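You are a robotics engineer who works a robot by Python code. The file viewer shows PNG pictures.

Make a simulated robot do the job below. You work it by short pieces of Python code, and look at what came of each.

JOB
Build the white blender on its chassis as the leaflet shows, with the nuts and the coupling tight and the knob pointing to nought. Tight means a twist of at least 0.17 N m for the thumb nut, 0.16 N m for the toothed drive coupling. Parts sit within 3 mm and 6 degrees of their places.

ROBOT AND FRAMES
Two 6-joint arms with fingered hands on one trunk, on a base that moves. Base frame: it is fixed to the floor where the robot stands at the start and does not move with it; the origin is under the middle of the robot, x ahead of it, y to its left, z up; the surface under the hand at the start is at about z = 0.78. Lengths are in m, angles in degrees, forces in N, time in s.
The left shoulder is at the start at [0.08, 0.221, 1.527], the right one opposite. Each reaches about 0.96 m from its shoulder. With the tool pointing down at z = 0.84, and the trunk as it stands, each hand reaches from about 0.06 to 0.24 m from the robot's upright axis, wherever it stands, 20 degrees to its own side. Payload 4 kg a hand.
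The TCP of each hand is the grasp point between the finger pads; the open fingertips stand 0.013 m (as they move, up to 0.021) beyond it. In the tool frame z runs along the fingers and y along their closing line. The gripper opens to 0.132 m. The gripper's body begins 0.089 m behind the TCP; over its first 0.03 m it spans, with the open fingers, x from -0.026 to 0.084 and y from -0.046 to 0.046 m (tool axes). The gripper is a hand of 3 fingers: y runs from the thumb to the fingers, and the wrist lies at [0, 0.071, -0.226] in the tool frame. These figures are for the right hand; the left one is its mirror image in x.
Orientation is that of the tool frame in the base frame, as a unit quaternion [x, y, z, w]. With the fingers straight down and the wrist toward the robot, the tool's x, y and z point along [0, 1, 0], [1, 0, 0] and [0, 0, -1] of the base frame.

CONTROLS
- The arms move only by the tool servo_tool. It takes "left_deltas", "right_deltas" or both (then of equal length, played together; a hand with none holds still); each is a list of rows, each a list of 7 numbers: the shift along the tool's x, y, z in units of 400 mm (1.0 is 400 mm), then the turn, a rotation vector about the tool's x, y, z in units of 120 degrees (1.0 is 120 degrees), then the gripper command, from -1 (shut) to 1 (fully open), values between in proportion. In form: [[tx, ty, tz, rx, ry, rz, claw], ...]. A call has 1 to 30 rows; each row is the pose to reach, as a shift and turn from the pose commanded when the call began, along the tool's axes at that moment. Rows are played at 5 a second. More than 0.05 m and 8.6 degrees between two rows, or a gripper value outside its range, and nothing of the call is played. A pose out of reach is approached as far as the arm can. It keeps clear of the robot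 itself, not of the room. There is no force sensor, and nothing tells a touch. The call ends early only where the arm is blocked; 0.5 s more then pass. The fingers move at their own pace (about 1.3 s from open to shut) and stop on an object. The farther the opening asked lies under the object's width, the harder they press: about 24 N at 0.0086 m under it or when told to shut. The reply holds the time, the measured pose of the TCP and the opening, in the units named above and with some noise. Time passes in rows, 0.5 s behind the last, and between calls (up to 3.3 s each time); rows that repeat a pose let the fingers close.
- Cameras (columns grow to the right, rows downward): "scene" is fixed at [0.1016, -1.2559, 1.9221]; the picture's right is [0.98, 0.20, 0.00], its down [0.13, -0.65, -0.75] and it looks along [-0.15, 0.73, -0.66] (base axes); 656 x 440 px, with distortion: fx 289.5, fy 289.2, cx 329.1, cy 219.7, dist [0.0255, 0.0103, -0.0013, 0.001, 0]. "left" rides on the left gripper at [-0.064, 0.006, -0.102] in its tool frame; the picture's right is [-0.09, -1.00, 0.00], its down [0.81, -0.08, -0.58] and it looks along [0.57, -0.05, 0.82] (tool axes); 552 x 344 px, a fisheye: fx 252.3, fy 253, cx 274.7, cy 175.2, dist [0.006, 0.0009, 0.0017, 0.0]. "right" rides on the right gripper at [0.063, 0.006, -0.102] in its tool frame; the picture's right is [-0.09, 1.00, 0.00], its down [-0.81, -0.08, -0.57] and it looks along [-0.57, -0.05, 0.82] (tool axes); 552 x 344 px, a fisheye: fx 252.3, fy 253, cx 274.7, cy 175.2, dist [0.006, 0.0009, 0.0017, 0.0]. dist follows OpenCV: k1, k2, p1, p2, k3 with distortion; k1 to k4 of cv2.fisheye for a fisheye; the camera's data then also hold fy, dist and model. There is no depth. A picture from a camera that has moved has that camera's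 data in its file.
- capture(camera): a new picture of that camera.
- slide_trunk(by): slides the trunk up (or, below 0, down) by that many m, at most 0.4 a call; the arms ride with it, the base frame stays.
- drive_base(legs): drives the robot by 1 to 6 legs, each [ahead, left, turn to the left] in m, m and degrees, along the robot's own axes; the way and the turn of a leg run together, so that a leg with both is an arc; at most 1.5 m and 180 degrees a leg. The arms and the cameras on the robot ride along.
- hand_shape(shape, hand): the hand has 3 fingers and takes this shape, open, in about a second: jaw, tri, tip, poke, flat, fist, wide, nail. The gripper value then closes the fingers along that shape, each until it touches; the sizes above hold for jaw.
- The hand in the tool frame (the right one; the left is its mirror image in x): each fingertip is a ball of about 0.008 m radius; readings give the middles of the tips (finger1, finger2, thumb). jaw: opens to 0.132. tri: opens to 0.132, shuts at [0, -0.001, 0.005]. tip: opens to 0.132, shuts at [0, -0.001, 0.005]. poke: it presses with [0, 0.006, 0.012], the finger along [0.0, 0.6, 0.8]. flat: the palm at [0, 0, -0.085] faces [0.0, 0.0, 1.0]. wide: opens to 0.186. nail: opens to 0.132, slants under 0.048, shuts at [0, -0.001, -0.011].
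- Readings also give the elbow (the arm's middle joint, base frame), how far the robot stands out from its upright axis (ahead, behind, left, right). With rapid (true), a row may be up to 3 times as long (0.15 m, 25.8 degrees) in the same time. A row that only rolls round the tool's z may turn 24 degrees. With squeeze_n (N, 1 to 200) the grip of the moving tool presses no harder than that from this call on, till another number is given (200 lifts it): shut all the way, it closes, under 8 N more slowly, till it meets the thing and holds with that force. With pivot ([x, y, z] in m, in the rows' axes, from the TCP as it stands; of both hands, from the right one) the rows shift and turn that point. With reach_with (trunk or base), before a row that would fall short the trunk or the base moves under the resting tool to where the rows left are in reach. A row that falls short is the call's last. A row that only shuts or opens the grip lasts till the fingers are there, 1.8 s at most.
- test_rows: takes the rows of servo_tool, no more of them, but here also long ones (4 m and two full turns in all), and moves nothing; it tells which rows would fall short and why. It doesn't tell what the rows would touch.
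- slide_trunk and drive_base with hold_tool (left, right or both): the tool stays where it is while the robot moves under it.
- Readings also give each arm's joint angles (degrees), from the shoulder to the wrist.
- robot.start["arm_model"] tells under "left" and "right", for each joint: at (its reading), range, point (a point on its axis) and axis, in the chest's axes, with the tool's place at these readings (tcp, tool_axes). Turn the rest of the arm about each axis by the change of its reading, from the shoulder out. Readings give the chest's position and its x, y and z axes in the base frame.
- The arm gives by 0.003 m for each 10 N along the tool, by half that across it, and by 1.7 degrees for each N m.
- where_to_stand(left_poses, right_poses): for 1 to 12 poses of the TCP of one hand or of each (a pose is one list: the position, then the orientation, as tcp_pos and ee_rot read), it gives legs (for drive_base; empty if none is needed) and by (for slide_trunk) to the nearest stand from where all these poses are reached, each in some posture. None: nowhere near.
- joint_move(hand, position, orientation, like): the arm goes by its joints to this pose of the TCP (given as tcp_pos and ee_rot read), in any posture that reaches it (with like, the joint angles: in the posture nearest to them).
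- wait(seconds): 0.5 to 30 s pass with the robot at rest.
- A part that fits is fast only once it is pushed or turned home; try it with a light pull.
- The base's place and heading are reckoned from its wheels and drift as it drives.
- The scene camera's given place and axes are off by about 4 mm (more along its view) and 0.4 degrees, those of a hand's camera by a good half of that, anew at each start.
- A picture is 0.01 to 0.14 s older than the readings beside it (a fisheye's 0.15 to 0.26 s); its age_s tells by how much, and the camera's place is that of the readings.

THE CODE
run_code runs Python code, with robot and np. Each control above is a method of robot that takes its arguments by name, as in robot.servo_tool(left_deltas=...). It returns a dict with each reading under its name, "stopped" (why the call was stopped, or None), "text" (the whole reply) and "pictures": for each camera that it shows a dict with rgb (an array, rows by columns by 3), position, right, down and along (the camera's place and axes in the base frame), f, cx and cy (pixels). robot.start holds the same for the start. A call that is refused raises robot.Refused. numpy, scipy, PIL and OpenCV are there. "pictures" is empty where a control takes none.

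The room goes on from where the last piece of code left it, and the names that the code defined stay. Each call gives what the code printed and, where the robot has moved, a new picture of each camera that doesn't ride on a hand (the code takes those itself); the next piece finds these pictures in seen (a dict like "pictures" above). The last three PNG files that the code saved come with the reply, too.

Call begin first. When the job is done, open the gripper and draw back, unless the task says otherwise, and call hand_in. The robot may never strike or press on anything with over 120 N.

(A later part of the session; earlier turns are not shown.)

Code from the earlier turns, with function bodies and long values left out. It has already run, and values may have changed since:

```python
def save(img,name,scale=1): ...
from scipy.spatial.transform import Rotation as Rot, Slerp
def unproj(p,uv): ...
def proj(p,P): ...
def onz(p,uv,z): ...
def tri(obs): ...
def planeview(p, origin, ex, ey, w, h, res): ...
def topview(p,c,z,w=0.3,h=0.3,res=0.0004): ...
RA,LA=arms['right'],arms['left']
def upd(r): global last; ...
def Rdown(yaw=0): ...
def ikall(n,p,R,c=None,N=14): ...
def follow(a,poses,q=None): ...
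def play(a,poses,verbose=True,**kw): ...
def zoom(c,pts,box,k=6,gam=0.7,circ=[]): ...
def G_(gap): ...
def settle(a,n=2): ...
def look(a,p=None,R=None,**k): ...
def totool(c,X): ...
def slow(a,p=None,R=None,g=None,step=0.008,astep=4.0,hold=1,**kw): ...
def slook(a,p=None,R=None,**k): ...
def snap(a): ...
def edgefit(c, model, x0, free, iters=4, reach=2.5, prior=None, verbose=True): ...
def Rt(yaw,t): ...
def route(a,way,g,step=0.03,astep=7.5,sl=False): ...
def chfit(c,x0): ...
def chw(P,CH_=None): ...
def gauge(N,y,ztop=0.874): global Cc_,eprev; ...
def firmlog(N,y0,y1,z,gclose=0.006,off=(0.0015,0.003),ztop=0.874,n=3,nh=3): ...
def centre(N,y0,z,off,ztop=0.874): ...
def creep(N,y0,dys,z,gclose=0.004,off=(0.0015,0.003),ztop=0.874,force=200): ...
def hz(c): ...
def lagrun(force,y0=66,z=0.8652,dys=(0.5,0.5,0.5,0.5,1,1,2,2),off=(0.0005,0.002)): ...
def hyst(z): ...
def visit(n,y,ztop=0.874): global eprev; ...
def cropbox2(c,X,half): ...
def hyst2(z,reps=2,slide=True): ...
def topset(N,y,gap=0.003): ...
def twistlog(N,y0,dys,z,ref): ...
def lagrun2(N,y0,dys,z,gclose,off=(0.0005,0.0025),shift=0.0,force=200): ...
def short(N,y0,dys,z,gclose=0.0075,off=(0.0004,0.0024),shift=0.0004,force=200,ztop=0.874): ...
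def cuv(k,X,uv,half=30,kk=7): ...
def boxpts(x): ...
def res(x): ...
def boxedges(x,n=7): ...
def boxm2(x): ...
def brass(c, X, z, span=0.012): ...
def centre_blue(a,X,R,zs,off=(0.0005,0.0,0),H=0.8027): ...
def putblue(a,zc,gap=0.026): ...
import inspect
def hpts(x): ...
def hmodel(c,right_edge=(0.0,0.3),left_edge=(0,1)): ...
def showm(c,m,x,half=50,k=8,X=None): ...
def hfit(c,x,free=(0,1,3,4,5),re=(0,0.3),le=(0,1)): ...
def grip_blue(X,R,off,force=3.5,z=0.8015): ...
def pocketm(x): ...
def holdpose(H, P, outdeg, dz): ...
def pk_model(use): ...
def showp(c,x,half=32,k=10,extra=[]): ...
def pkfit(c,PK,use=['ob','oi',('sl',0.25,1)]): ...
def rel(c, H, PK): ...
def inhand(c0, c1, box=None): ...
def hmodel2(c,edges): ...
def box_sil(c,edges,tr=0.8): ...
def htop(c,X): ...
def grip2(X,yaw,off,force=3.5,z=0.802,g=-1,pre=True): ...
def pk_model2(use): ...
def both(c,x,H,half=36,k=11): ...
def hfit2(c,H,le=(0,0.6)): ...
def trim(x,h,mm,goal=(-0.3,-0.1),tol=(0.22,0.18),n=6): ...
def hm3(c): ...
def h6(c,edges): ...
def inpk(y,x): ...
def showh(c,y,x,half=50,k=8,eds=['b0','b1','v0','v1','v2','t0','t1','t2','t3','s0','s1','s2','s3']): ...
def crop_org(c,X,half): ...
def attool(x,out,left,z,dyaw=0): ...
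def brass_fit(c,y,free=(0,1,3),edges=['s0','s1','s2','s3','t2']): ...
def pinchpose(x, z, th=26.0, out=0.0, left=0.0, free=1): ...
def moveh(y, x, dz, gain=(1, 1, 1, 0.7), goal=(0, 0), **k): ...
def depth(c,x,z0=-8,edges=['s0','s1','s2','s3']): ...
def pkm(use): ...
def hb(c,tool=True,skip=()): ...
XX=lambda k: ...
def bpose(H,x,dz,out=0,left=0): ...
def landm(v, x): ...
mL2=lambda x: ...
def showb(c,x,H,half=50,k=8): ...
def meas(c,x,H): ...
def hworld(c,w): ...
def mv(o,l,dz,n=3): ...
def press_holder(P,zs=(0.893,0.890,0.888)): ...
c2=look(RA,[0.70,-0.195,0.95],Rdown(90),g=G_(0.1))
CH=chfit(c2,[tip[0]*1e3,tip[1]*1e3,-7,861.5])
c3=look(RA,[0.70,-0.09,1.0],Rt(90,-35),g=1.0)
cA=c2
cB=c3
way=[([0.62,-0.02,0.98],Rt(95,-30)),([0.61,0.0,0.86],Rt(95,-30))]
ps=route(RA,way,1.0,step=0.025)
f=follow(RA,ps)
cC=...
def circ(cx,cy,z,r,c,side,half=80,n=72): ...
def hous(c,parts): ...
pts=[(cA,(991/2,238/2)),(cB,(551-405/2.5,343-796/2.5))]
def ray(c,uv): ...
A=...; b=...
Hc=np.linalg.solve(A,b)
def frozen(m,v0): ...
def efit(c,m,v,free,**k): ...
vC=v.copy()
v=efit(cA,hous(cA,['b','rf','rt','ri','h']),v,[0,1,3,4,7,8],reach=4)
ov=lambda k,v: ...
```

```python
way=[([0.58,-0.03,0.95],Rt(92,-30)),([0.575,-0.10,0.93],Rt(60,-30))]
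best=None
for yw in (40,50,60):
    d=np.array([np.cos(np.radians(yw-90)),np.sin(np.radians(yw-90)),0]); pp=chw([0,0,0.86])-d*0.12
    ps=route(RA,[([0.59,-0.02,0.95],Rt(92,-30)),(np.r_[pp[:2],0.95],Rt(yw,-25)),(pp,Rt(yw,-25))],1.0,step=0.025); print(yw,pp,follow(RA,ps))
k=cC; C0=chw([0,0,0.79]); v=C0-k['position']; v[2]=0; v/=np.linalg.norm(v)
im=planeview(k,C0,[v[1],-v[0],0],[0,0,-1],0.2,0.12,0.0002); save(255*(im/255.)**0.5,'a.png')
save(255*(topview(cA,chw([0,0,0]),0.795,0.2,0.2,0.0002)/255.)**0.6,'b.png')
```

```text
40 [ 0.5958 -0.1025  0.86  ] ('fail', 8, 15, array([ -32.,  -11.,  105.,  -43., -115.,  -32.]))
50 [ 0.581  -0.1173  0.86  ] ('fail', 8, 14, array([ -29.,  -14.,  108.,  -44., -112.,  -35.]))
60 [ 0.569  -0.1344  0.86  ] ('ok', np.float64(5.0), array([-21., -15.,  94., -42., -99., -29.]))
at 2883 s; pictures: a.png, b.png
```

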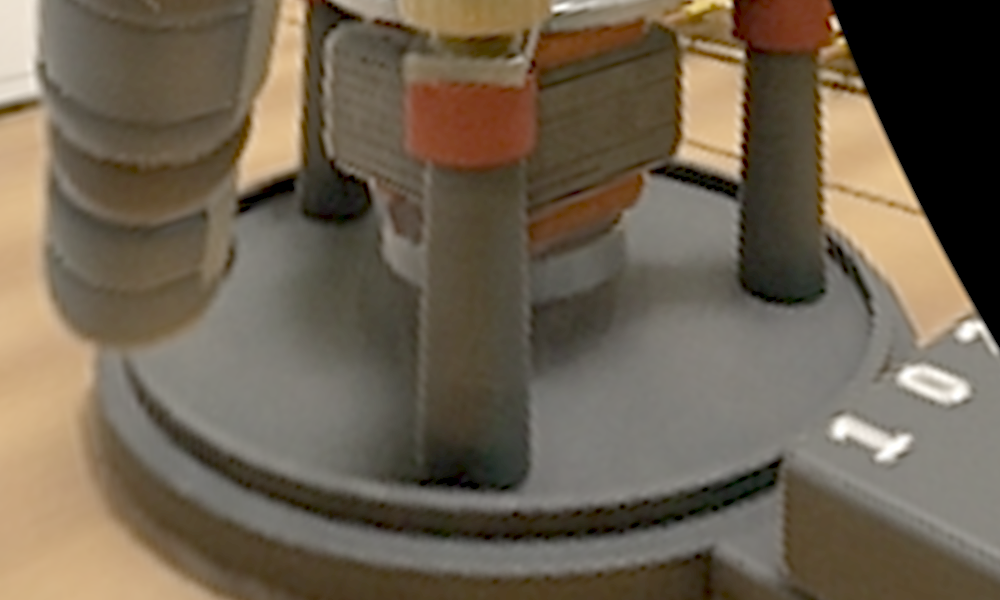

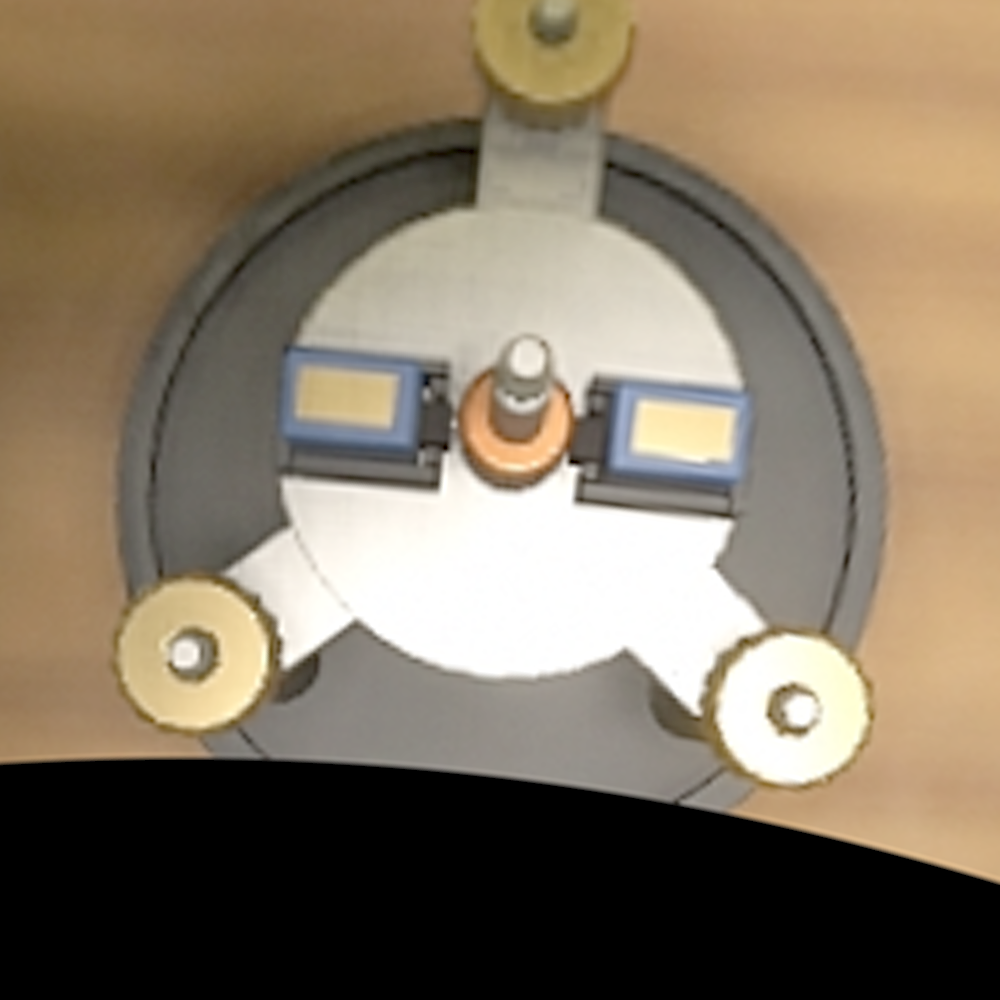

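```python
Rh=Rdown(120)
way=[([0.61,-0.01,0.97],Rt(100,-20)),([CH[0]/1e3,CH[1]/1e3,1.035],Rh)]
ps=route(RA,way,1.0,step=0.025); f=follow(RA,ps+route(RA,[([CH[0]/1e3,CH[1]/1e3,0.905],Rh)],1)[-1:]); print(f, [np.round(s) for s in ikall('right',[0.713,0.006,1.035],Rh)],[np.round(s) for s in ikall('right',[0.713,0.006,0.893],Rh)])
REF={}
if f[0]=='ok':
    play(RA,ps+[ps[-1]]*3); REF[1.035]=snap(RA)
    for z in (0.96,0.915):
        REF[z]=slook(RA,[CH[0]/1e3,CH[1]/1e3,z],Rh,step=0.012,g=1.0)
        print(z,onz(REF[z],proj(REF[z],chw([[0,0,0.909]])),0.909))
    save(REF[0.915]['rgb'],'a.png',2)
    slow(RA,[CH[0]/1e3,CH[1]/1e3,0.96],step=0.012,hold=0,verbose=False)
    cD=look(RA,[0.713,0.006,0.95],Rh); save(cD['rgb'],'b.png',2)
```

```text
('ok', np.float64(17.1), array([   2.,   -2.,   93.,  -35.,  -71., -116.])) [array([ -25.,   12.,   98.,  -41., -102., -107.]), array([-25.,  12.,  98., 139., 102.,  73.])] [array([-25.,  11.,  75., -40., -84., -92.]), array([-25.,  11.,  75., 140.,  84.,  88.])]
right t=2886.9 pos=[ 0.6768 -0.1971  1.0331] err(mm)=[ 3.9 -2.7 -1.9] roterr=[-0.1 -0.   0.1] gap=0.1312 q=[2.5, 0.0, 0.0, 112.9, -33.1, -88.8, -128.9]
right t=2889.2 pos=[ 0.6786 -0.1972  0.9596] err(mm)=[ 5.7 -2.8 -0.4] roterr=[-0.1 -0.   0.1] gap=0.1312 q=[2.3, -1.8, 0.0, 102.0, -34.0, -78.3, -121.7]
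0.96 [ 0.6729 -0.1944  0.909 ]
right t=2891.0 pos=[ 0.679  -0.1966  0.9151] err(mm)=[ 6.1 -2.2  0.1] roterr=[-0.1 -0.   0.1] gap=0.1312 q=[2.3, -1.7, 0.0, 94.4, -35.1, -72.1, -117.4]
0.915 [ 0.6729 -0.1944  0.909 ]
right t=2894.8 pos=[0.7165 0.0048 0.9497] err(mm)=[ 3.5 -1.2 -0.3] roterr=[-0.2 -0.1  0.1] gap=0.1312 q=[-24.6, 10.4, 0.0, 85.7, -40.1, -91.3, -98.0]
at 2895 s; pictures: scene, a.png, b.png
```

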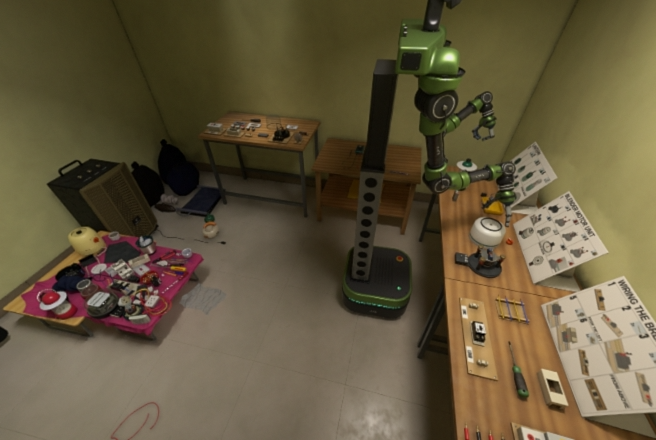

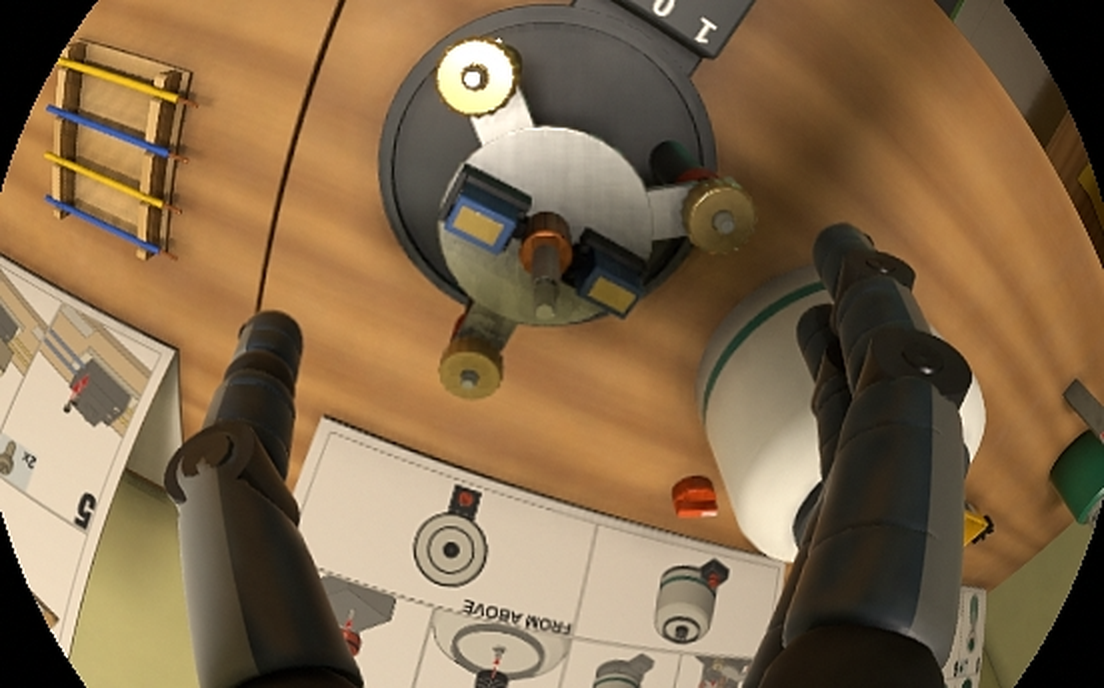

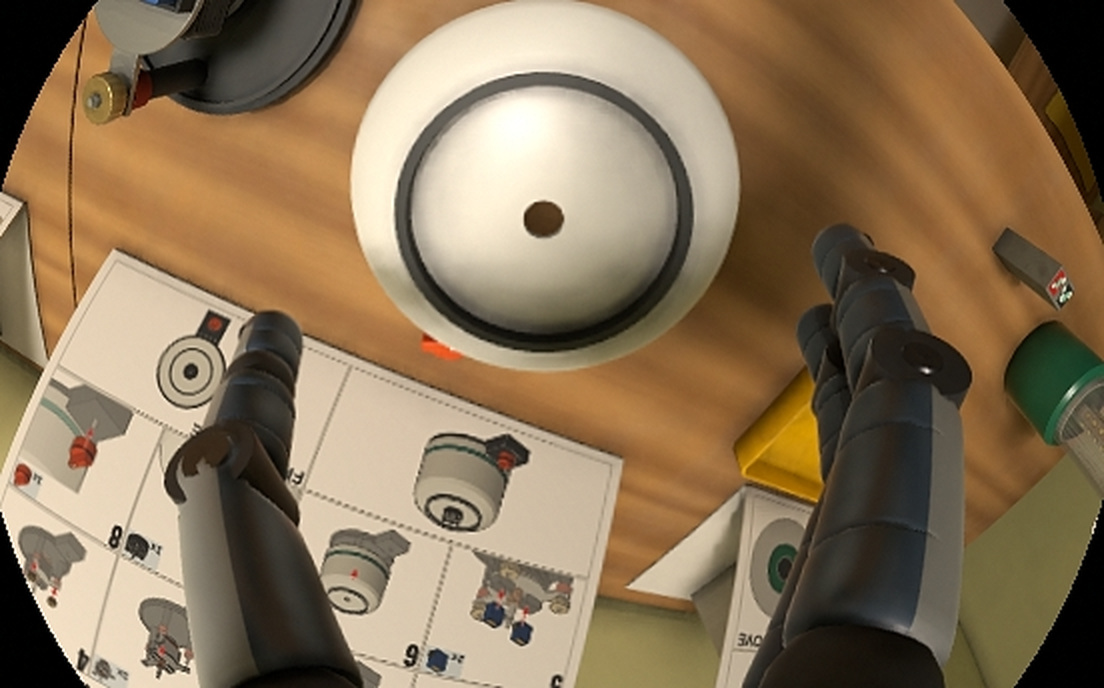

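```python
def hring(c):
    def m(v):
        # cx,cy, ring top z, outer r, inner r, hole z, hole r
        return [circ(v[0],v[1],v[2],v[3],c,'far',150),circ(v[0],v[1],v[2],v[4],c,'near',100),circ(v[0],v[1],v[5],v[6],c,'near',181,24)]
    return m
hc=onz(cD,np.array([[543.5/2,218.5/2]]),0.885); print(hc)
v=np.r_[hc[:2]*1e3,892,50.5,45.5,885,6.5]
v=efit(cD,hring(cD),v,[0,1,3,4,5,6],reach=5); vD=efit(cD,hring(cD),v,[0,1,3,4,5,6],reach=2)
cE=slook(RA,[vD[0]/1e3,vD[1]/1e3,0.912],Rh,step=0.008)
v=efit(cE,hring(cE),vD,[0,1,2,5],reach=5); vE=efit(cE,hring(cE),v,[0,1,2,5],reach=2)
ov=lambda k,v:zoom(k,[(np.vstack([P[kk] for P,kk in hring(k)(v)]),(255,0,0))],(100,0,452,290),2)
save(np.hstack([ov(cD,vD),ov(cE,vE)]),'a.png')
```

```text
[0.7122 0.0048 0.885 ]
fit [712.34   4.58 892.    50.47  45.76 885.08   6.78] rms 0.63
fit [712.32   4.55 892.    50.47  45.91 885.18   6.79] rms 0.39
right t=2896.6 pos=[0.7166 0.0025 0.9115] err(mm)=[ 4.3 -2.1 -0.5] roterr=[-0.2 -0.1  0.1] gap=0.1312 q=[-24.2, 10.5, 0.0, 79.5, -40.1, -86.3, -94.3]
fit [712.15   6.73 891.45  50.47  45.91 884.56   6.79] rms 0.95
fit [712.03   6.59 891.66  50.47  45.91 884.93   6.79] rms 0.35
at 2897 s; pictures: scene, a.png
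```

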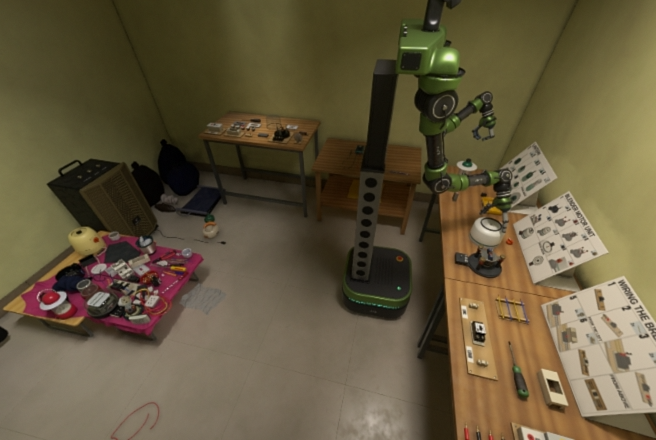

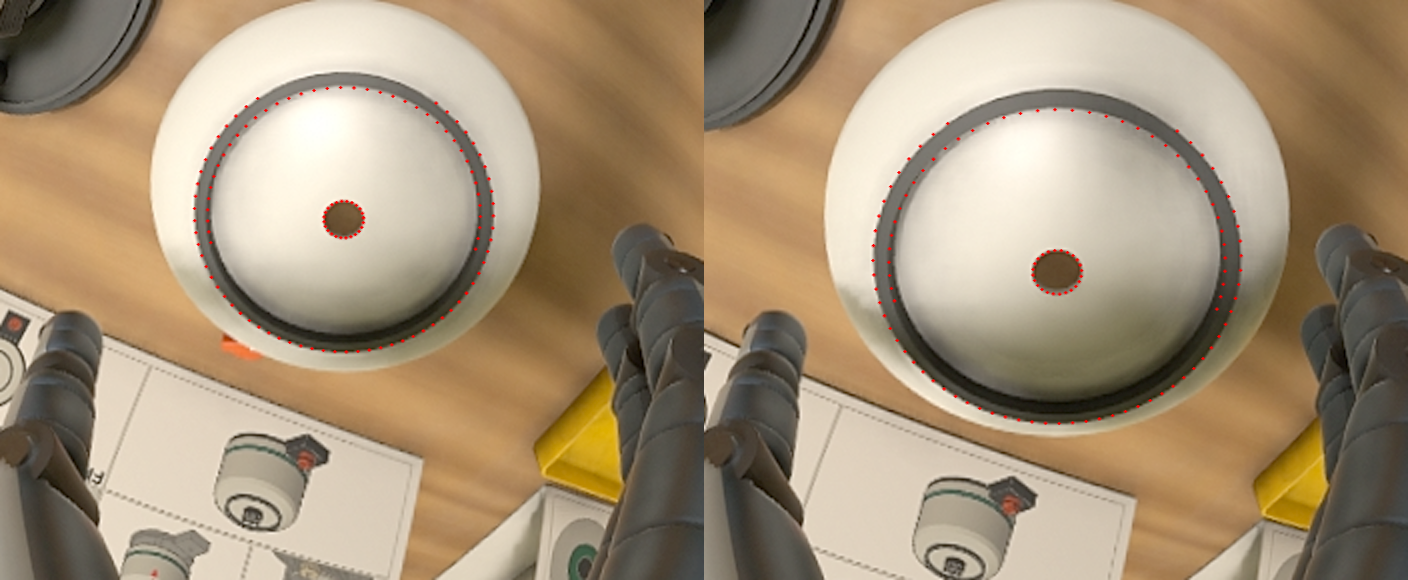

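```python
HC=np.array([0.7121,0.0063])
slow(RA,[*HC,0.8935],Rh,g=G_(0.118),step=0.004,hold=2,verbose=False); c0=snap(RA)
play(RA,[(RA.p,RA.R,G_(0.106))]*2+[(RA.p,RA.R,G_(0.088))]*5,squeeze_n=20); c1=snap(RA); print(RA.tips)
v1=efit(c1,hring(c1),vE,[0,1,2,5],reach=4)
slow(RA,RA.p+[0,0,0.008],step=0.002,hold=3); c2=snap(RA); print(RA.tips)
v2=v1.copy(); v2[[2,5]]+=8; v2=efit(c2,hring(c2),v2,[0,1,2,5],reach=4)
save(np.vstack([zoom(k,[],(80,30,480,330),2) for k in (c1,c2)]),'a.png')
```

```text
right t=2900.5 pos=[0.7178 0.0043 0.8913] err(mm)=[ 5.7 -2.  -2.2] roterr=[-0.1 -0.   0.1] gap=0.1099 q=[-24.3, 11.2, 0.0, 75.2, -40.3, -83.7, -91.9]
[[ 0.0115  0.0617  0.0058]
 [-0.0124  0.0622  0.006 ]
 [-0.0001 -0.0621  0.0046]]
fit [710.93   6.48 892.94  50.47  45.91 886.14   6.79] rms 0.73
right t=2902.9 pos=[0.7187 0.0037 0.8996] err(mm)=[ 6.6 -2.6 -1.9] roterr=[-0.2 -0.1  0.1] gap=0.0911 q=[-24.3, 11.0, 0.0, 76.7, -40.3, -84.7, -92.7]
[[ 0.0123  0.0548  0.0045]
 [-0.012   0.0536  0.0051]
 [ 0.0003 -0.054   0.004 ]]
fit [711.08   7.33 897.78  50.47  45.91 885.99   6.79] rms 1.02
at 2903 s; pictures: scene, a.png
```

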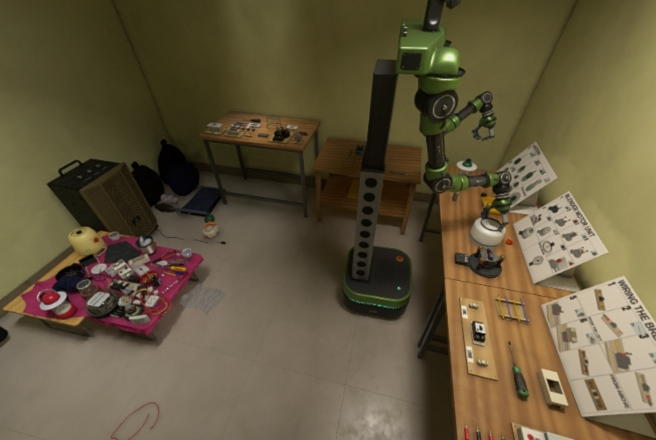

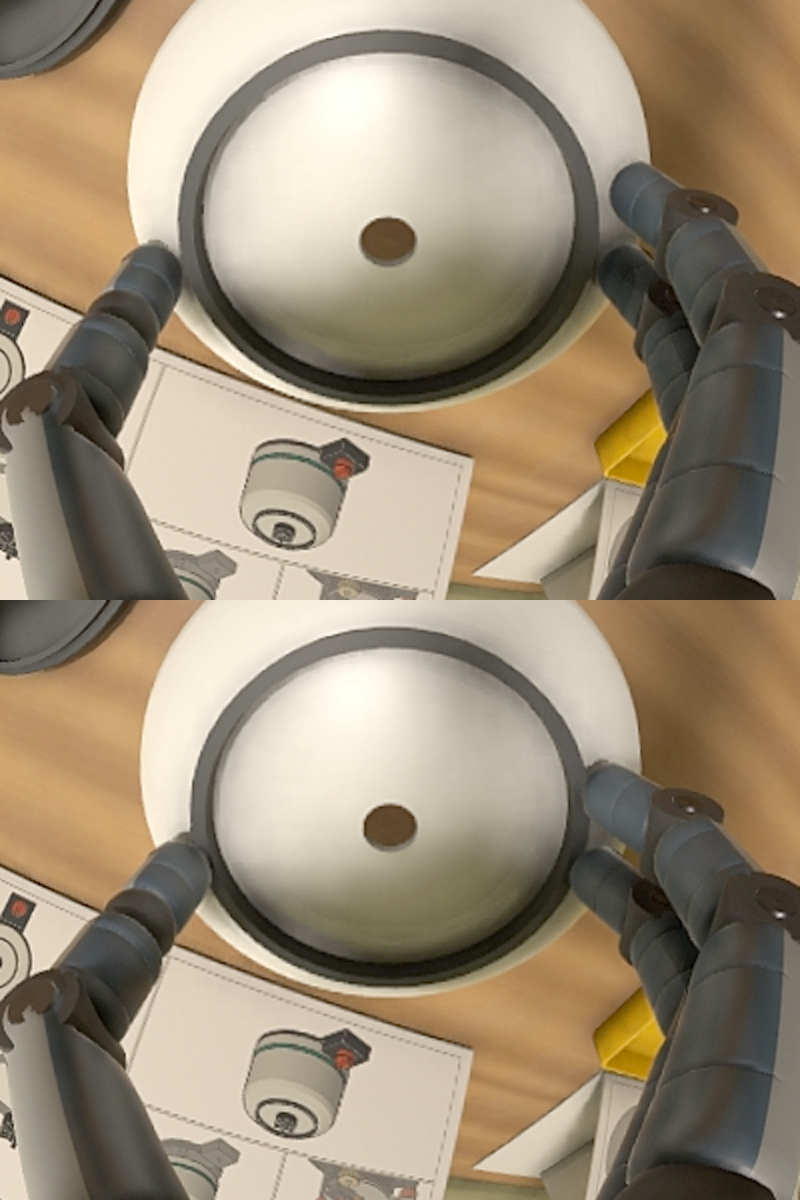

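```python
play(RA,[(RA.p,RA.R,1.0)]*3,verbose=False); slow(RA,[*HC,0.95],Rh,step=0.012,hold=1,verbose=False)
r=robot.hand_shape(shape='wide',hand='right'); upd(r); RA.g=1.0; print(RA.tips,RA.gap)
settle(RA,2); c=snap(RA); print(RA.tips,RA.gap)
v=efit(c,hring(c),vE,[0,1,2,5],reach=5); v=efit(c,hring(c),v,[0,1,2,5],reach=2)
GW=lambda g:2*g/0.186-1
play(RA,[(RA.p,RA.R,GW(0.15))]*4,verbose=False); c1=snap(RA); print(RA.tips,RA.gap)
play(RA,[(RA.p,RA.R,1.0)]*4,verbose=False)
save(np.vstack([c['rgb'],c1['rgb']]),'a.png',2)
```

```text
[[ 0.0118  0.1011 -0.0114]
 [-0.0121  0.1021 -0.012 ]
 [ 0.     -0.1028 -0.0143]] 0.1859
[[ 0.0118  0.1011 -0.0114]
 [-0.012   0.1016 -0.0116]
 [-0.0004 -0.1008 -0.0127]] 0.1826
fit [711.32   7.39 891.38  50.47  45.91 884.4    6.79] rms 0.67
fit [711.25   7.35 891.48  50.47  45.91 884.57   6.79] rms 0.36
[[ 0.0119  0.0846  0.    ]
 [-0.0122  0.0836  0.0001]
 [-0.0002 -0.0843 -0.0011]] 0.1518
at 2911 s; pictures: scene, a.png
```

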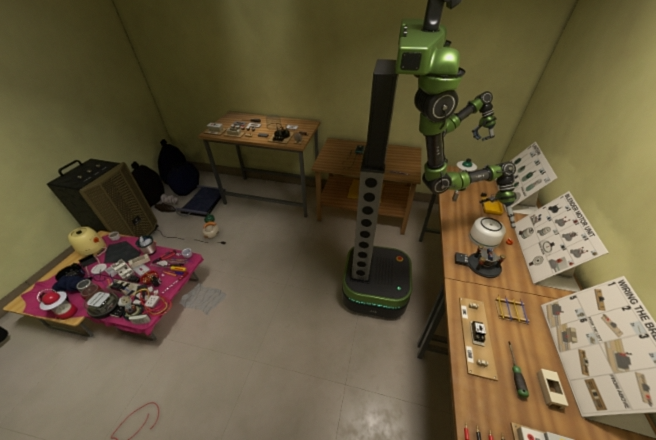

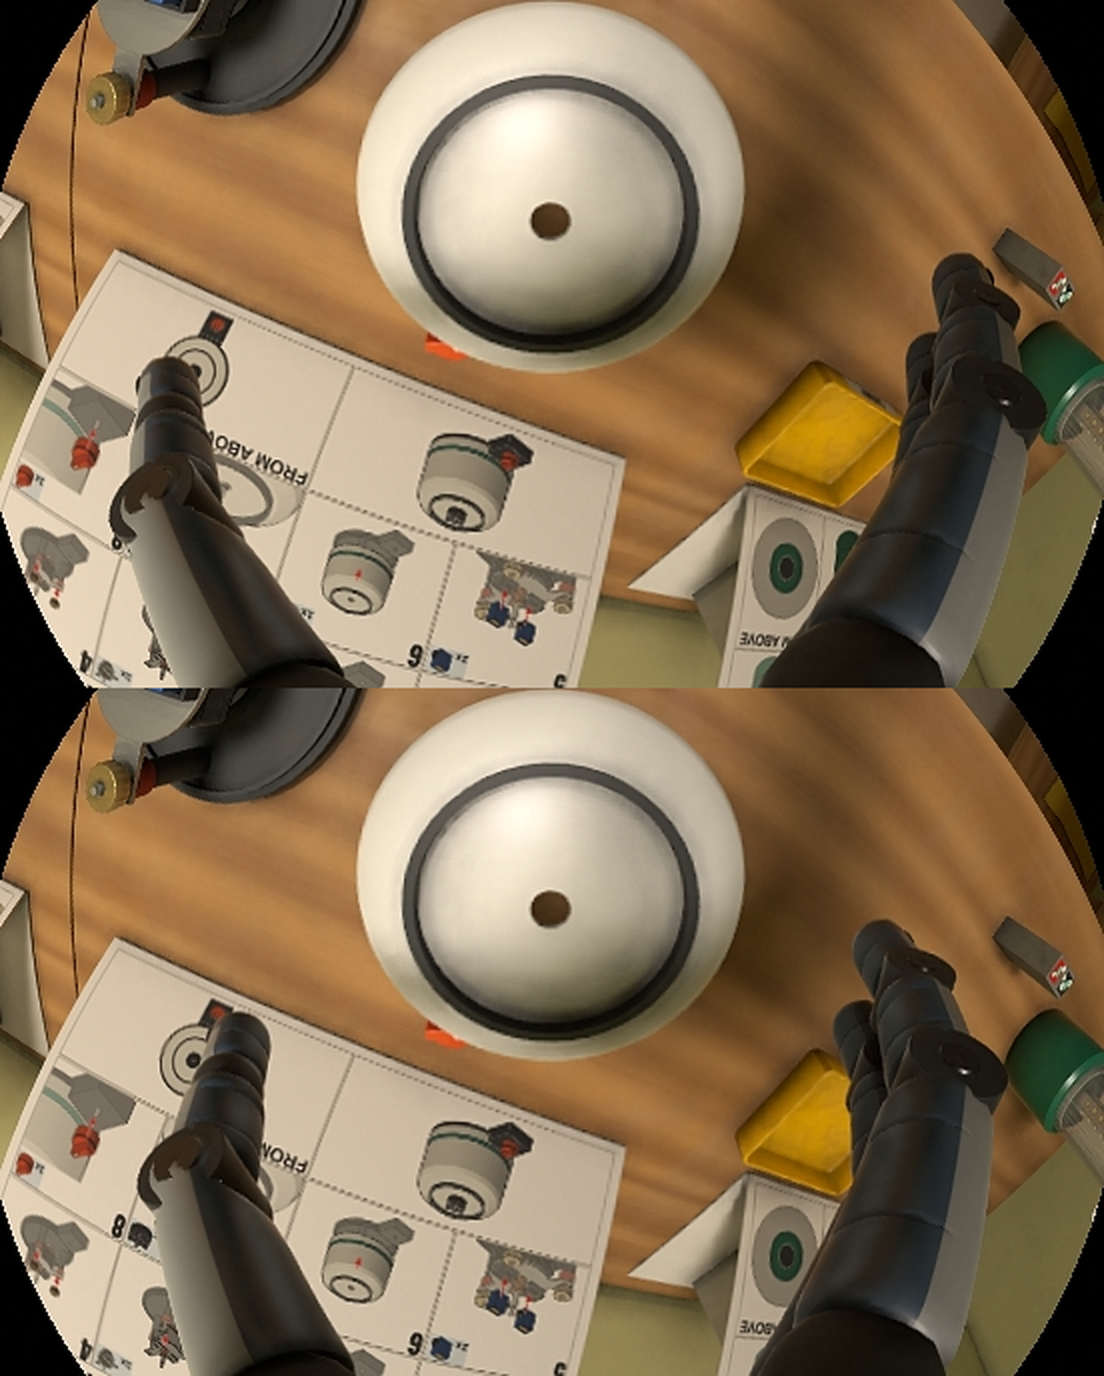

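```python
def ontoolx(c,uv,x):
    o=totool(c,c['position']); d=c['cR'].inv().apply(unproj(c,np.array([uv],float))[0]); return np.round((o+d*(x-o[0])/d[0])*1e3,1)
print(ontoolx(c1,(463,139),0.022),ontoolx(c1,(481,192),0.023),ontoolx(c1,(86,240),0.011),ontoolx(c1,(441,130),0.012),ontoolx(c1,(120,177),0.0))
# body outline
def body(c):
    return lambda v:[circ(v[0],v[1],v[2],v[3],c,'far',150)]
for z in (866,862):
    print(efit(cE,body(cE),[712,6.6,z,76],[0,1,3],reach=5))
```

```text
[ 22.   73.6 -30.2] [ 23.   57.9 -60.3] [ 11.  -62.5 -56.5] [12.  83.2 -2.9] [  0.  -83.9  -1.2]
fit [713.07   7.23 866.    76.38] rms 1.62
[713.0659   7.2276 866.      76.3849]
fit [712.88   7.2  862.    77.37] rms 1.2
[712.8817   7.195  862.      77.3723]
at 2911 s; pictures: none, as the robot has not moved
```

```python
r=robot.hand_shape(shape='jaw',hand='right'); upd(r); RA.g=1.0
HC=v[:2]/1e3
slow(RA,[*HC,0.8935],Rh,g=G_(0.120),step=0.006,hold=2,verbose=False); c0=snap(RA)
v0=efit(c0,hring(c0),v,[0,1,2,5],reach=4); v0=efit(c0,hring(c0),v0,[0,1,2,5],reach=2)
yd=lambda a:(a.tips[0,1]+a.tips[1,1])/2-a.tips[2,1]
play(RA,[(RA.p,RA.R,G_(0.088))]*5,squeeze_n=12,verbose=False); print(RA.p[2],RA.gap,yd(RA))
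for i in range(6):
    play(RA,[(RA.p+[0,0,0.0007],RA.R,RA.g)]*4,verbose=False); c=snap(RA); vv=efit(c,hring(c),v0,[0,1,2,5],reach=3,verbose=False); print(round(RA.p[2],4),RA.gap,round(yd(RA),4),'ring top in tool',np.round(totool(c,vv[:3]/1e3)*1e3,1))
    if yd(RA)<0.1165: break
save(zoom(c,[],(80,30,480,330),3),'a.png'); print(RA.tips)
```

```text
fit [710.33   7.43 893.12  50.47  45.91 886.2    6.79] rms 0.73
fit [710.17   7.31 893.24  50.47  45.91 886.54   6.79] rms 0.36
0.8935 0.103 0.1213
0.8942 0.1018 0.1192 ring top in tool [ 0.3 -0.   2.2]
0.8949 0.1018 0.1192 ring top in tool [ 0.3 -0.   2.4]
0.8956 0.1017 0.1194 ring top in tool [ 0.4 -0.6  2.5]
0.8963 0.0967 0.1126 ring top in tool [ 0.4 -0.4  4. ]
[[ 0.0125  0.0545  0.006 ]
 [-0.0122  0.0558  0.0049]
 [-0.0005 -0.0574  0.0036]]
at 2921 s; pictures: scene, a.png
```

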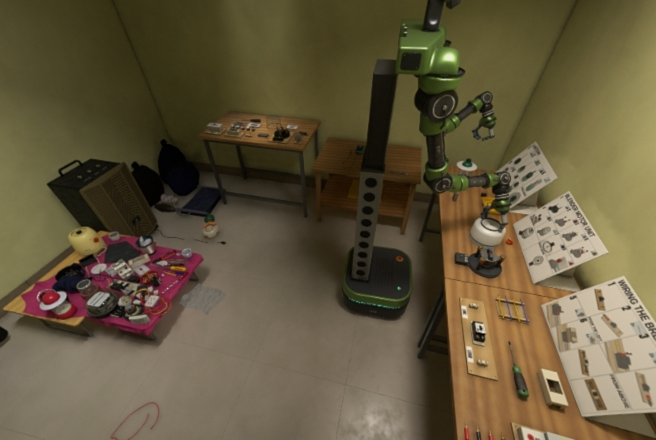

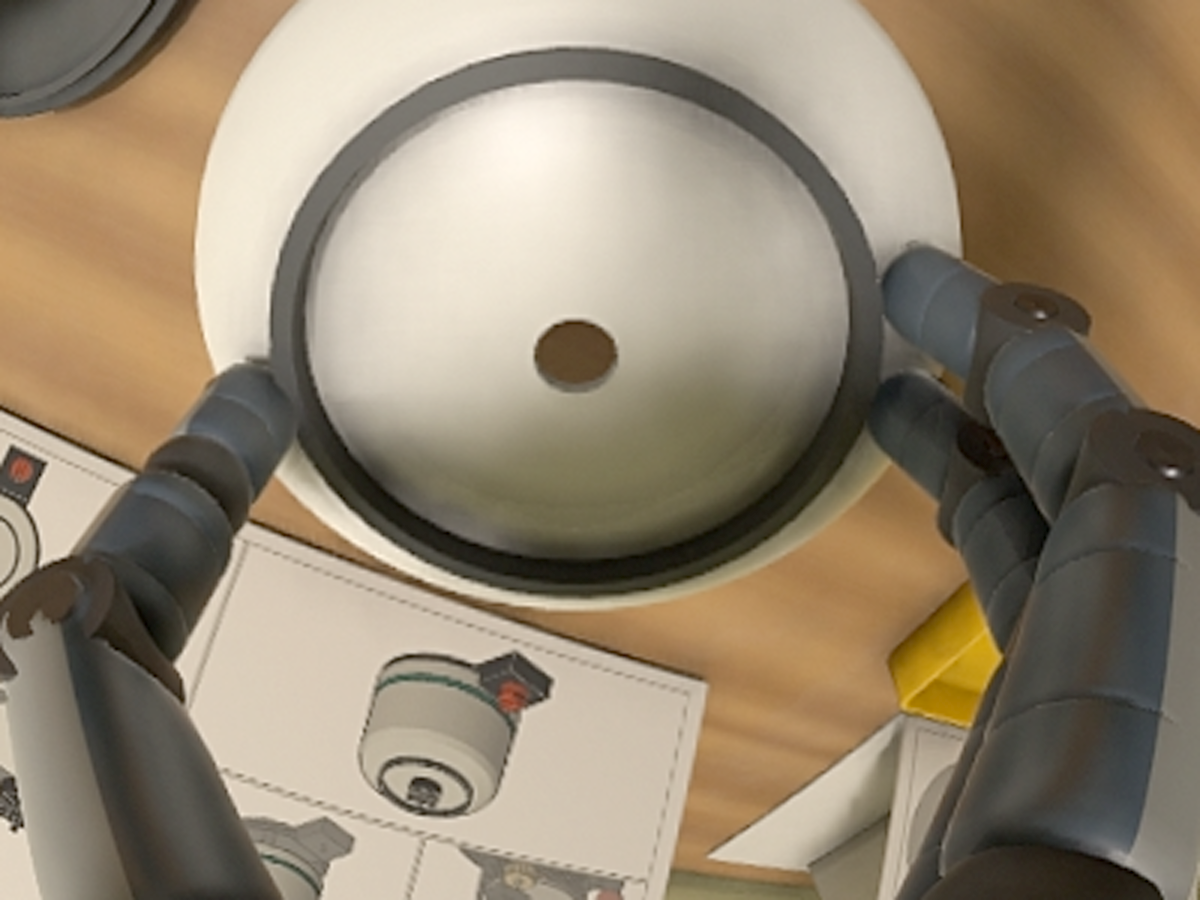

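```python
def ringin(c,t0=(0.3,-0.3,3.0)):
    P=(c['cR'].apply(np.array(t0)/1e3)+c['cp'])*1e3; vv=np.r_[P,50.47,45.91,P[2]-6.8,6.79]
    vv=efit(c,hring(c),vv,[0,1,2,5],reach=4,verbose=False); vv=efit(c,hring(c),vv,[0,1,2,5],reach=2,verbose=False); return np.round(totool(c,vv[:3]/1e3)*1e3,2),round(vv[2]-vv[5],2)
for dz in (-0.001,-0.001,0.001,0.0015,0.002,0.002):
    play(RA,[(RA.p+[0,0,dz],RA.R,RA.g)]*3,verbose=False,squeeze_n=18); c=snap(RA); print(round(RA.p[2],4),RA.gap,round(yd(RA),4),ringin(c))
robot.wait(seconds=4); c=snap(RA); print(ringin(c)); settle(RA,1); print(RA.tips)
```

```text
0.8953 0.0921 0.1102 (array([0.51, 0.1 , 4.36]), np.float64(6.38))
0.8943 0.0922 0.1102 (array([ 0.5 , -0.04,  4.34]), np.float64(6.38))
0.8953 0.0922 0.109 (array([0.5 , 0.26, 4.43]), np.float64(6.42))
0.8968 0.0912 0.1088 (array([0.4 , 0.06, 4.28]), np.float64(6.48))
0.8988 0.0917 0.1097 (array([0.32, 0.61, 4.99]), np.float64(6.61))
0.9008 0.0918 0.1089 (array([0.28, 0.19, 5.31]), np.float64(6.44))
(array([ 0.01, -0.05,  6.78]), np.float64(6.3))
[[ 0.0117  0.054   0.0048]
 [-0.0114  0.0524  0.0054]
 [ 0.0006 -0.0557  0.004 ]]
at 2931 s; pictures: scene
```

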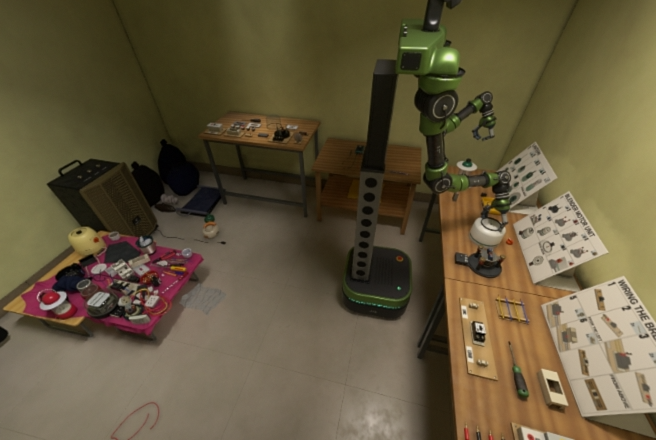

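```python
slow(RA,RA.p+[0,0,-0.002],step=0.001,hold=1,verbose=False); play(RA,[(RA.p,RA.R,1.0)]*4,verbose=False); slow(RA,[*HC,0.94],Rh,step=0.012,hold=1,verbose=False)
r=robot.hand_shape(shape='wide',hand='right'); upd(r); RA.g=1.0; settle(RA,2); c=snap(RA)
v=efit(c,hring(c),v,[0,1,2,5],reach=5,verbose=False); v=efit(c,hring(c),v,[0,1,2,5],reach=2); HC=v[:2]/1e3
slow(RA,[*HC,0.856],Rh,step=0.008,hold=2,verbose=False); c0=snap(RA); print(ringin(c0,(0,0,-36)))
play(RA,[(RA.p,RA.R,GW(0.168))]*2+[(RA.p,RA.R,GW(0.135))]*5,squeeze_n=14); c1=snap(RA); print(RA.tips,ringin(c1,(0,0,-36)))
save(np.vstack([c0['rgb'],c1['rgb']]),'a.png',2)
```

```text
fit [710.18   7.67 892.63  50.47  45.91 885.67   6.79] rms 0.35
(array([  0.33,   0.54, -36.94]), np.float64(6.83))
right t=2943.8 pos=[0.7172 0.0054 0.8559] err(mm)=[ 7.  -2.3 -0.1] roterr=[-0.4 -0.1  0.1] gap=0.1549 q=[-24.6, 12.4, 0.0, 67.3, -41.2, -78.9, -87.2]
[[ 0.0116  0.0816  0.0006]
 [-0.0121  0.082   0.0002]
 [ 0.     -0.0826 -0.0015]] (array([  0.08,   1.7 , -36.28]), np.float64(6.84))
at 2944 s; pictures: scene, a.png
```

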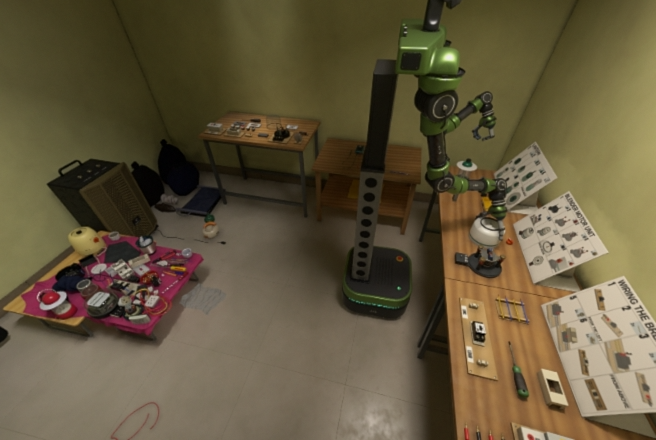

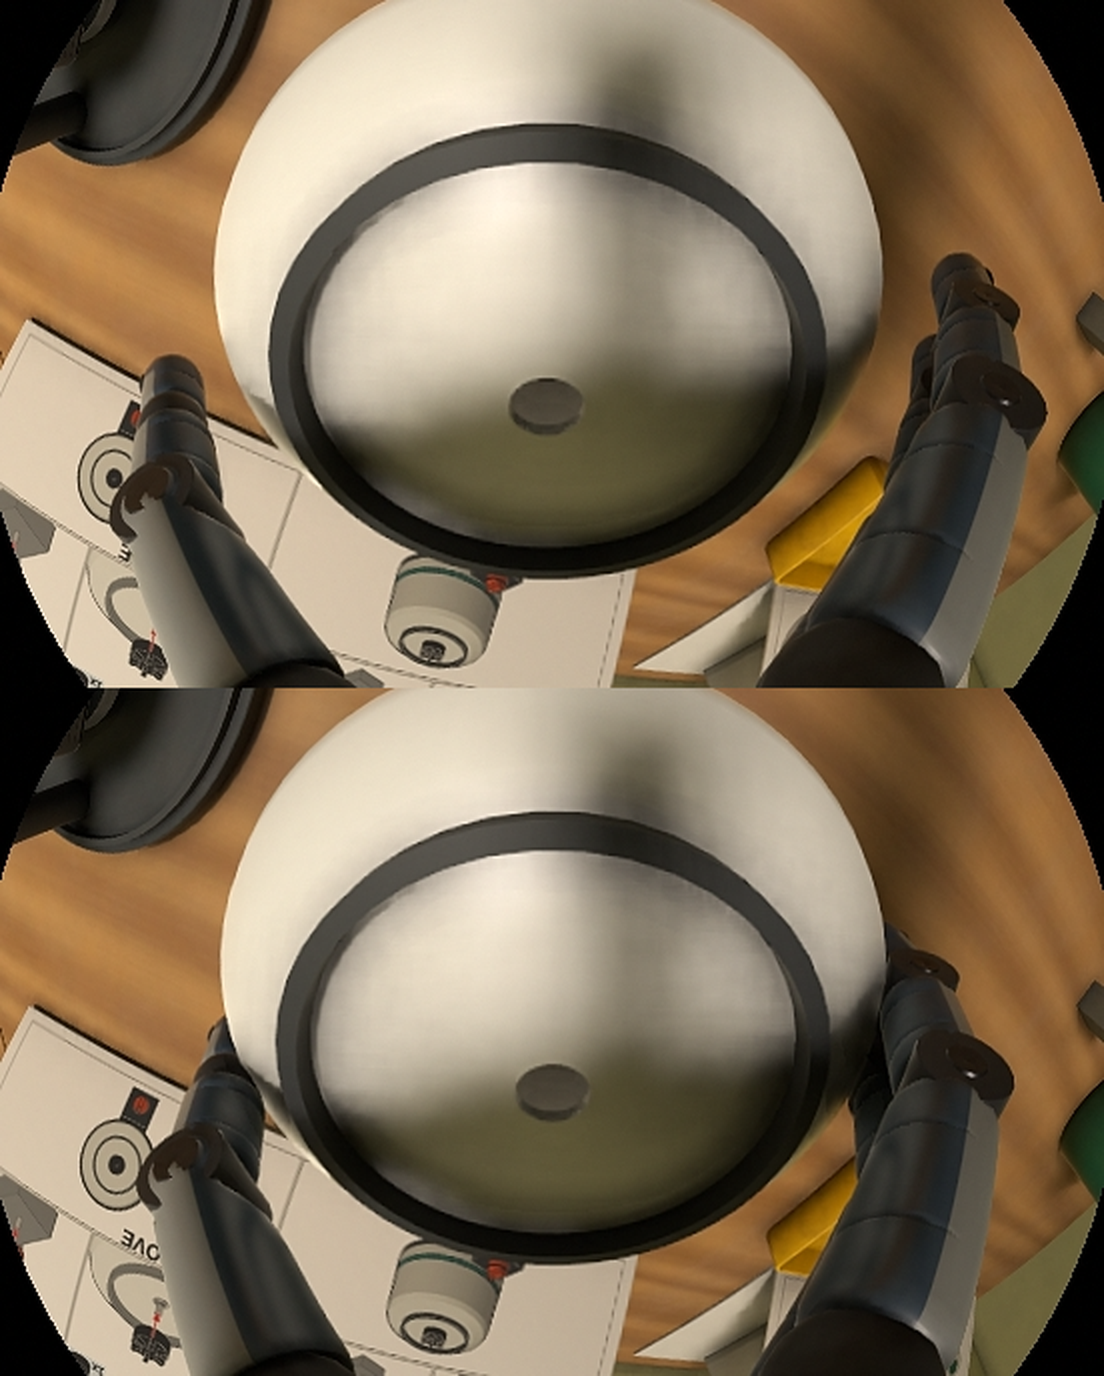

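```python
def hring6(c):
    def m(v):
        # ring top centre in tool (mm), rx, ry (deg), outer r, inner r, depth of the hole, hole r
        R_=Rot.from_euler('xy',v[3:5],degrees=True); Wd=lambda P:c['cR'].apply((R_.apply(P)+v[:3])/1e3)+c['cp']; o=[]
        a=np.linspace(-180,180,90,endpoint=False); U=np.c_[np.cos(np.radians(a)),np.sin(np.radians(a)),0*a]
        o.append((Wd(U*v[5]),np.abs(a)>45)); o.append((Wd(U*v[6]),np.abs(a)<35)); o.append((Wd(U*v[6]+[0,0,v[7]]),np.abs(a)>100))
        o.append((Wd(U[::3]*v[8]+[0,0,v[7]]),np.ones(30,bool)))
        return o
    return m
u=np.r_[0.33,0.54,-36.94,0,0,50.47,45.91,6.83,6.79]
u=edgefit(c0,hring6(c0),u,[0,1,2,6,7,8],reach=3); U0=edgefit(c0,hring6(c0),u,[0,1,2,6,7,8],reach=1.5); U0f=edgefit(c0,hring6(c0),U0,range(5),reach=1.5)
def hpose(c,u):
    u=edgefit(c,hring6(c),u,range(5),reach=5,verbose=False); u=edgefit(c,hring6(c),u,range(5),reach=2,verbose=False); return u
u=hpose(c1,U0); print(np.round(u[:5],2))
for dz in (0.002,0.002,0.003):
    play(RA,[(RA.p+[0,0,dz],RA.R,RA.g)]*3,verbose=False); c=snap(RA); u=hpose(c,u); print(round(RA.p[2],4),RA.gap,round(yd(RA),4),np.round(u[:5],2))
for i in range(2):
    robot.wait(seconds=5); c=snap(RA); u=hpose(c,u); print(np.round(u[:5],2))
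settle(RA,1); print(RA.tips)
```

```text
fit [ -0.33   0.53 -36.73   0.     0.    50.47  46.62   7.1    7.01] rms 0.24
fit [ -0.32   0.53 -36.73   0.     0.    50.47  46.62   7.09   7.01] rms 0.12
fit [ -0.33   0.5  -36.68  -0.05  -0.11  50.47  46.62   7.09   7.01] rms 0.12
[ -0.58   1.57 -36.    -0.24  -0.07]
0.858 0.1549 0.1642 [ -0.55   1.65 -35.64  -0.36  -0.15]
0.86 0.1549 0.1642 [ -0.37   1.63 -35.53  -0.45  -0.51]
0.863 0.1549 0.1642 [ -0.37   1.65 -35.52  -0.4   -0.54]
[ -0.21   1.38 -34.84  -0.13  -0.91]
[ -0.75   1.43 -35.03  -0.26   0.3 ]
[[ 0.0116  0.0816  0.0006]
 [-0.0124  0.0817  0.0002]
 [ 0.     -0.0826 -0.0015]]
at 2957 s; pictures: scene
```

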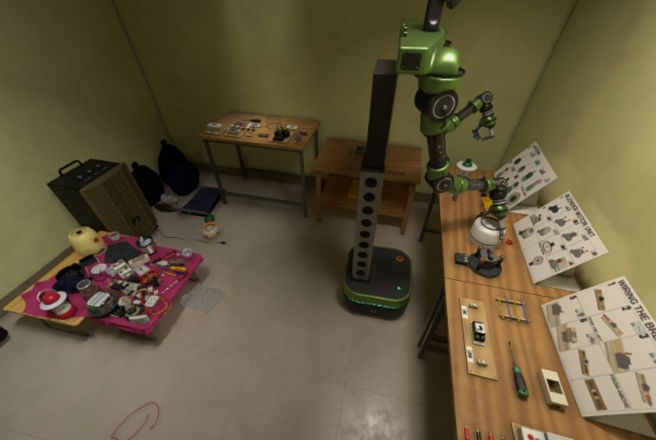

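```python
def chring(c,z=797.0):
    def m(v): 
        a=np.linspace(-180,180,90,endpoint=False); P=np.c_[v[0]+v[2]*np.cos(np.radians(a)),v[1]+v[2]*np.sin(np.radians(a)),np.full(90,z)]/1e3
        return [(P,k0)]
    a=np.linspace(-180,180,90,endpoint=False); k0=((a>-150)&(a<-25))|((a>110)&(a<160)); return m
for z in (0.96,0.915):
    k=REF[z]; f=chfit(k,list(CH))
    tipf=efit(k,lambda v:[circ(v[0],v[1],909,v[2],k,'near',181,16)],[CH[0],CH[1],2.6],[0,1],reach=2)
CF=f
tgt=np.r_[CF[:2]/1e3,1.01]-Rh.apply([-0.0005,0.0015,0])
ps=route(RA,[([*RA.p[:2],1.01],Rh),(tgt,Rh)],RA.g,step=0.014,astep=4,sl=True); f=follow(RA,ps); print(f)
if f[0]=='ok':
    play(RA,ps+[ps[-1]]*3); c=snap(RA); u=hpose(c,u); print(np.round(u[:5],2),RA.tips); save(c['rgb'],'a.png',2)
```

```text
fit [ 673.1  -195.27   -5.73  863.56] rms 0.35
fit [ 673.1  -195.27   -5.73  863.58] rms 0.35
fit [ 673.1  -195.27   -5.72  863.56] rms 0.35
fit [ 673.95 -193.43    2.6 ] rms 0.38
fit [ 672.35 -195.15   -5.88  861.33] rms 0.51
fit [ 672.35 -195.15   -5.88  861.33] rms 0.51
fit [ 672.35 -195.15   -5.88  861.33] rms 0.51
fit [ 674.37 -193.88    2.6 ] rms 0.44
('ok', np.float64(15.5), array([   2.,   -1.,  110.,  -33.,  -86., -126.]))
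right t=2963.7 pos=[ 0.6786 -0.1994  1.0099] err(mm)=[ 5.9 -2.7 -0.1] roterr=[-0.1 -0.   0.1] gap=0.1543 q=[2.8, -0.7, 0.0, 109.3, -33.1, -85.0, -126.8]
[ -0.61   1.33 -35.    -0.34  -0.35] [[ 0.0116  0.0816  0.0006]
 [-0.0124  0.0817  0.0002]
 [ 0.     -0.0826 -0.0015]]
at 2964 s; pictures: scene, a.png
```

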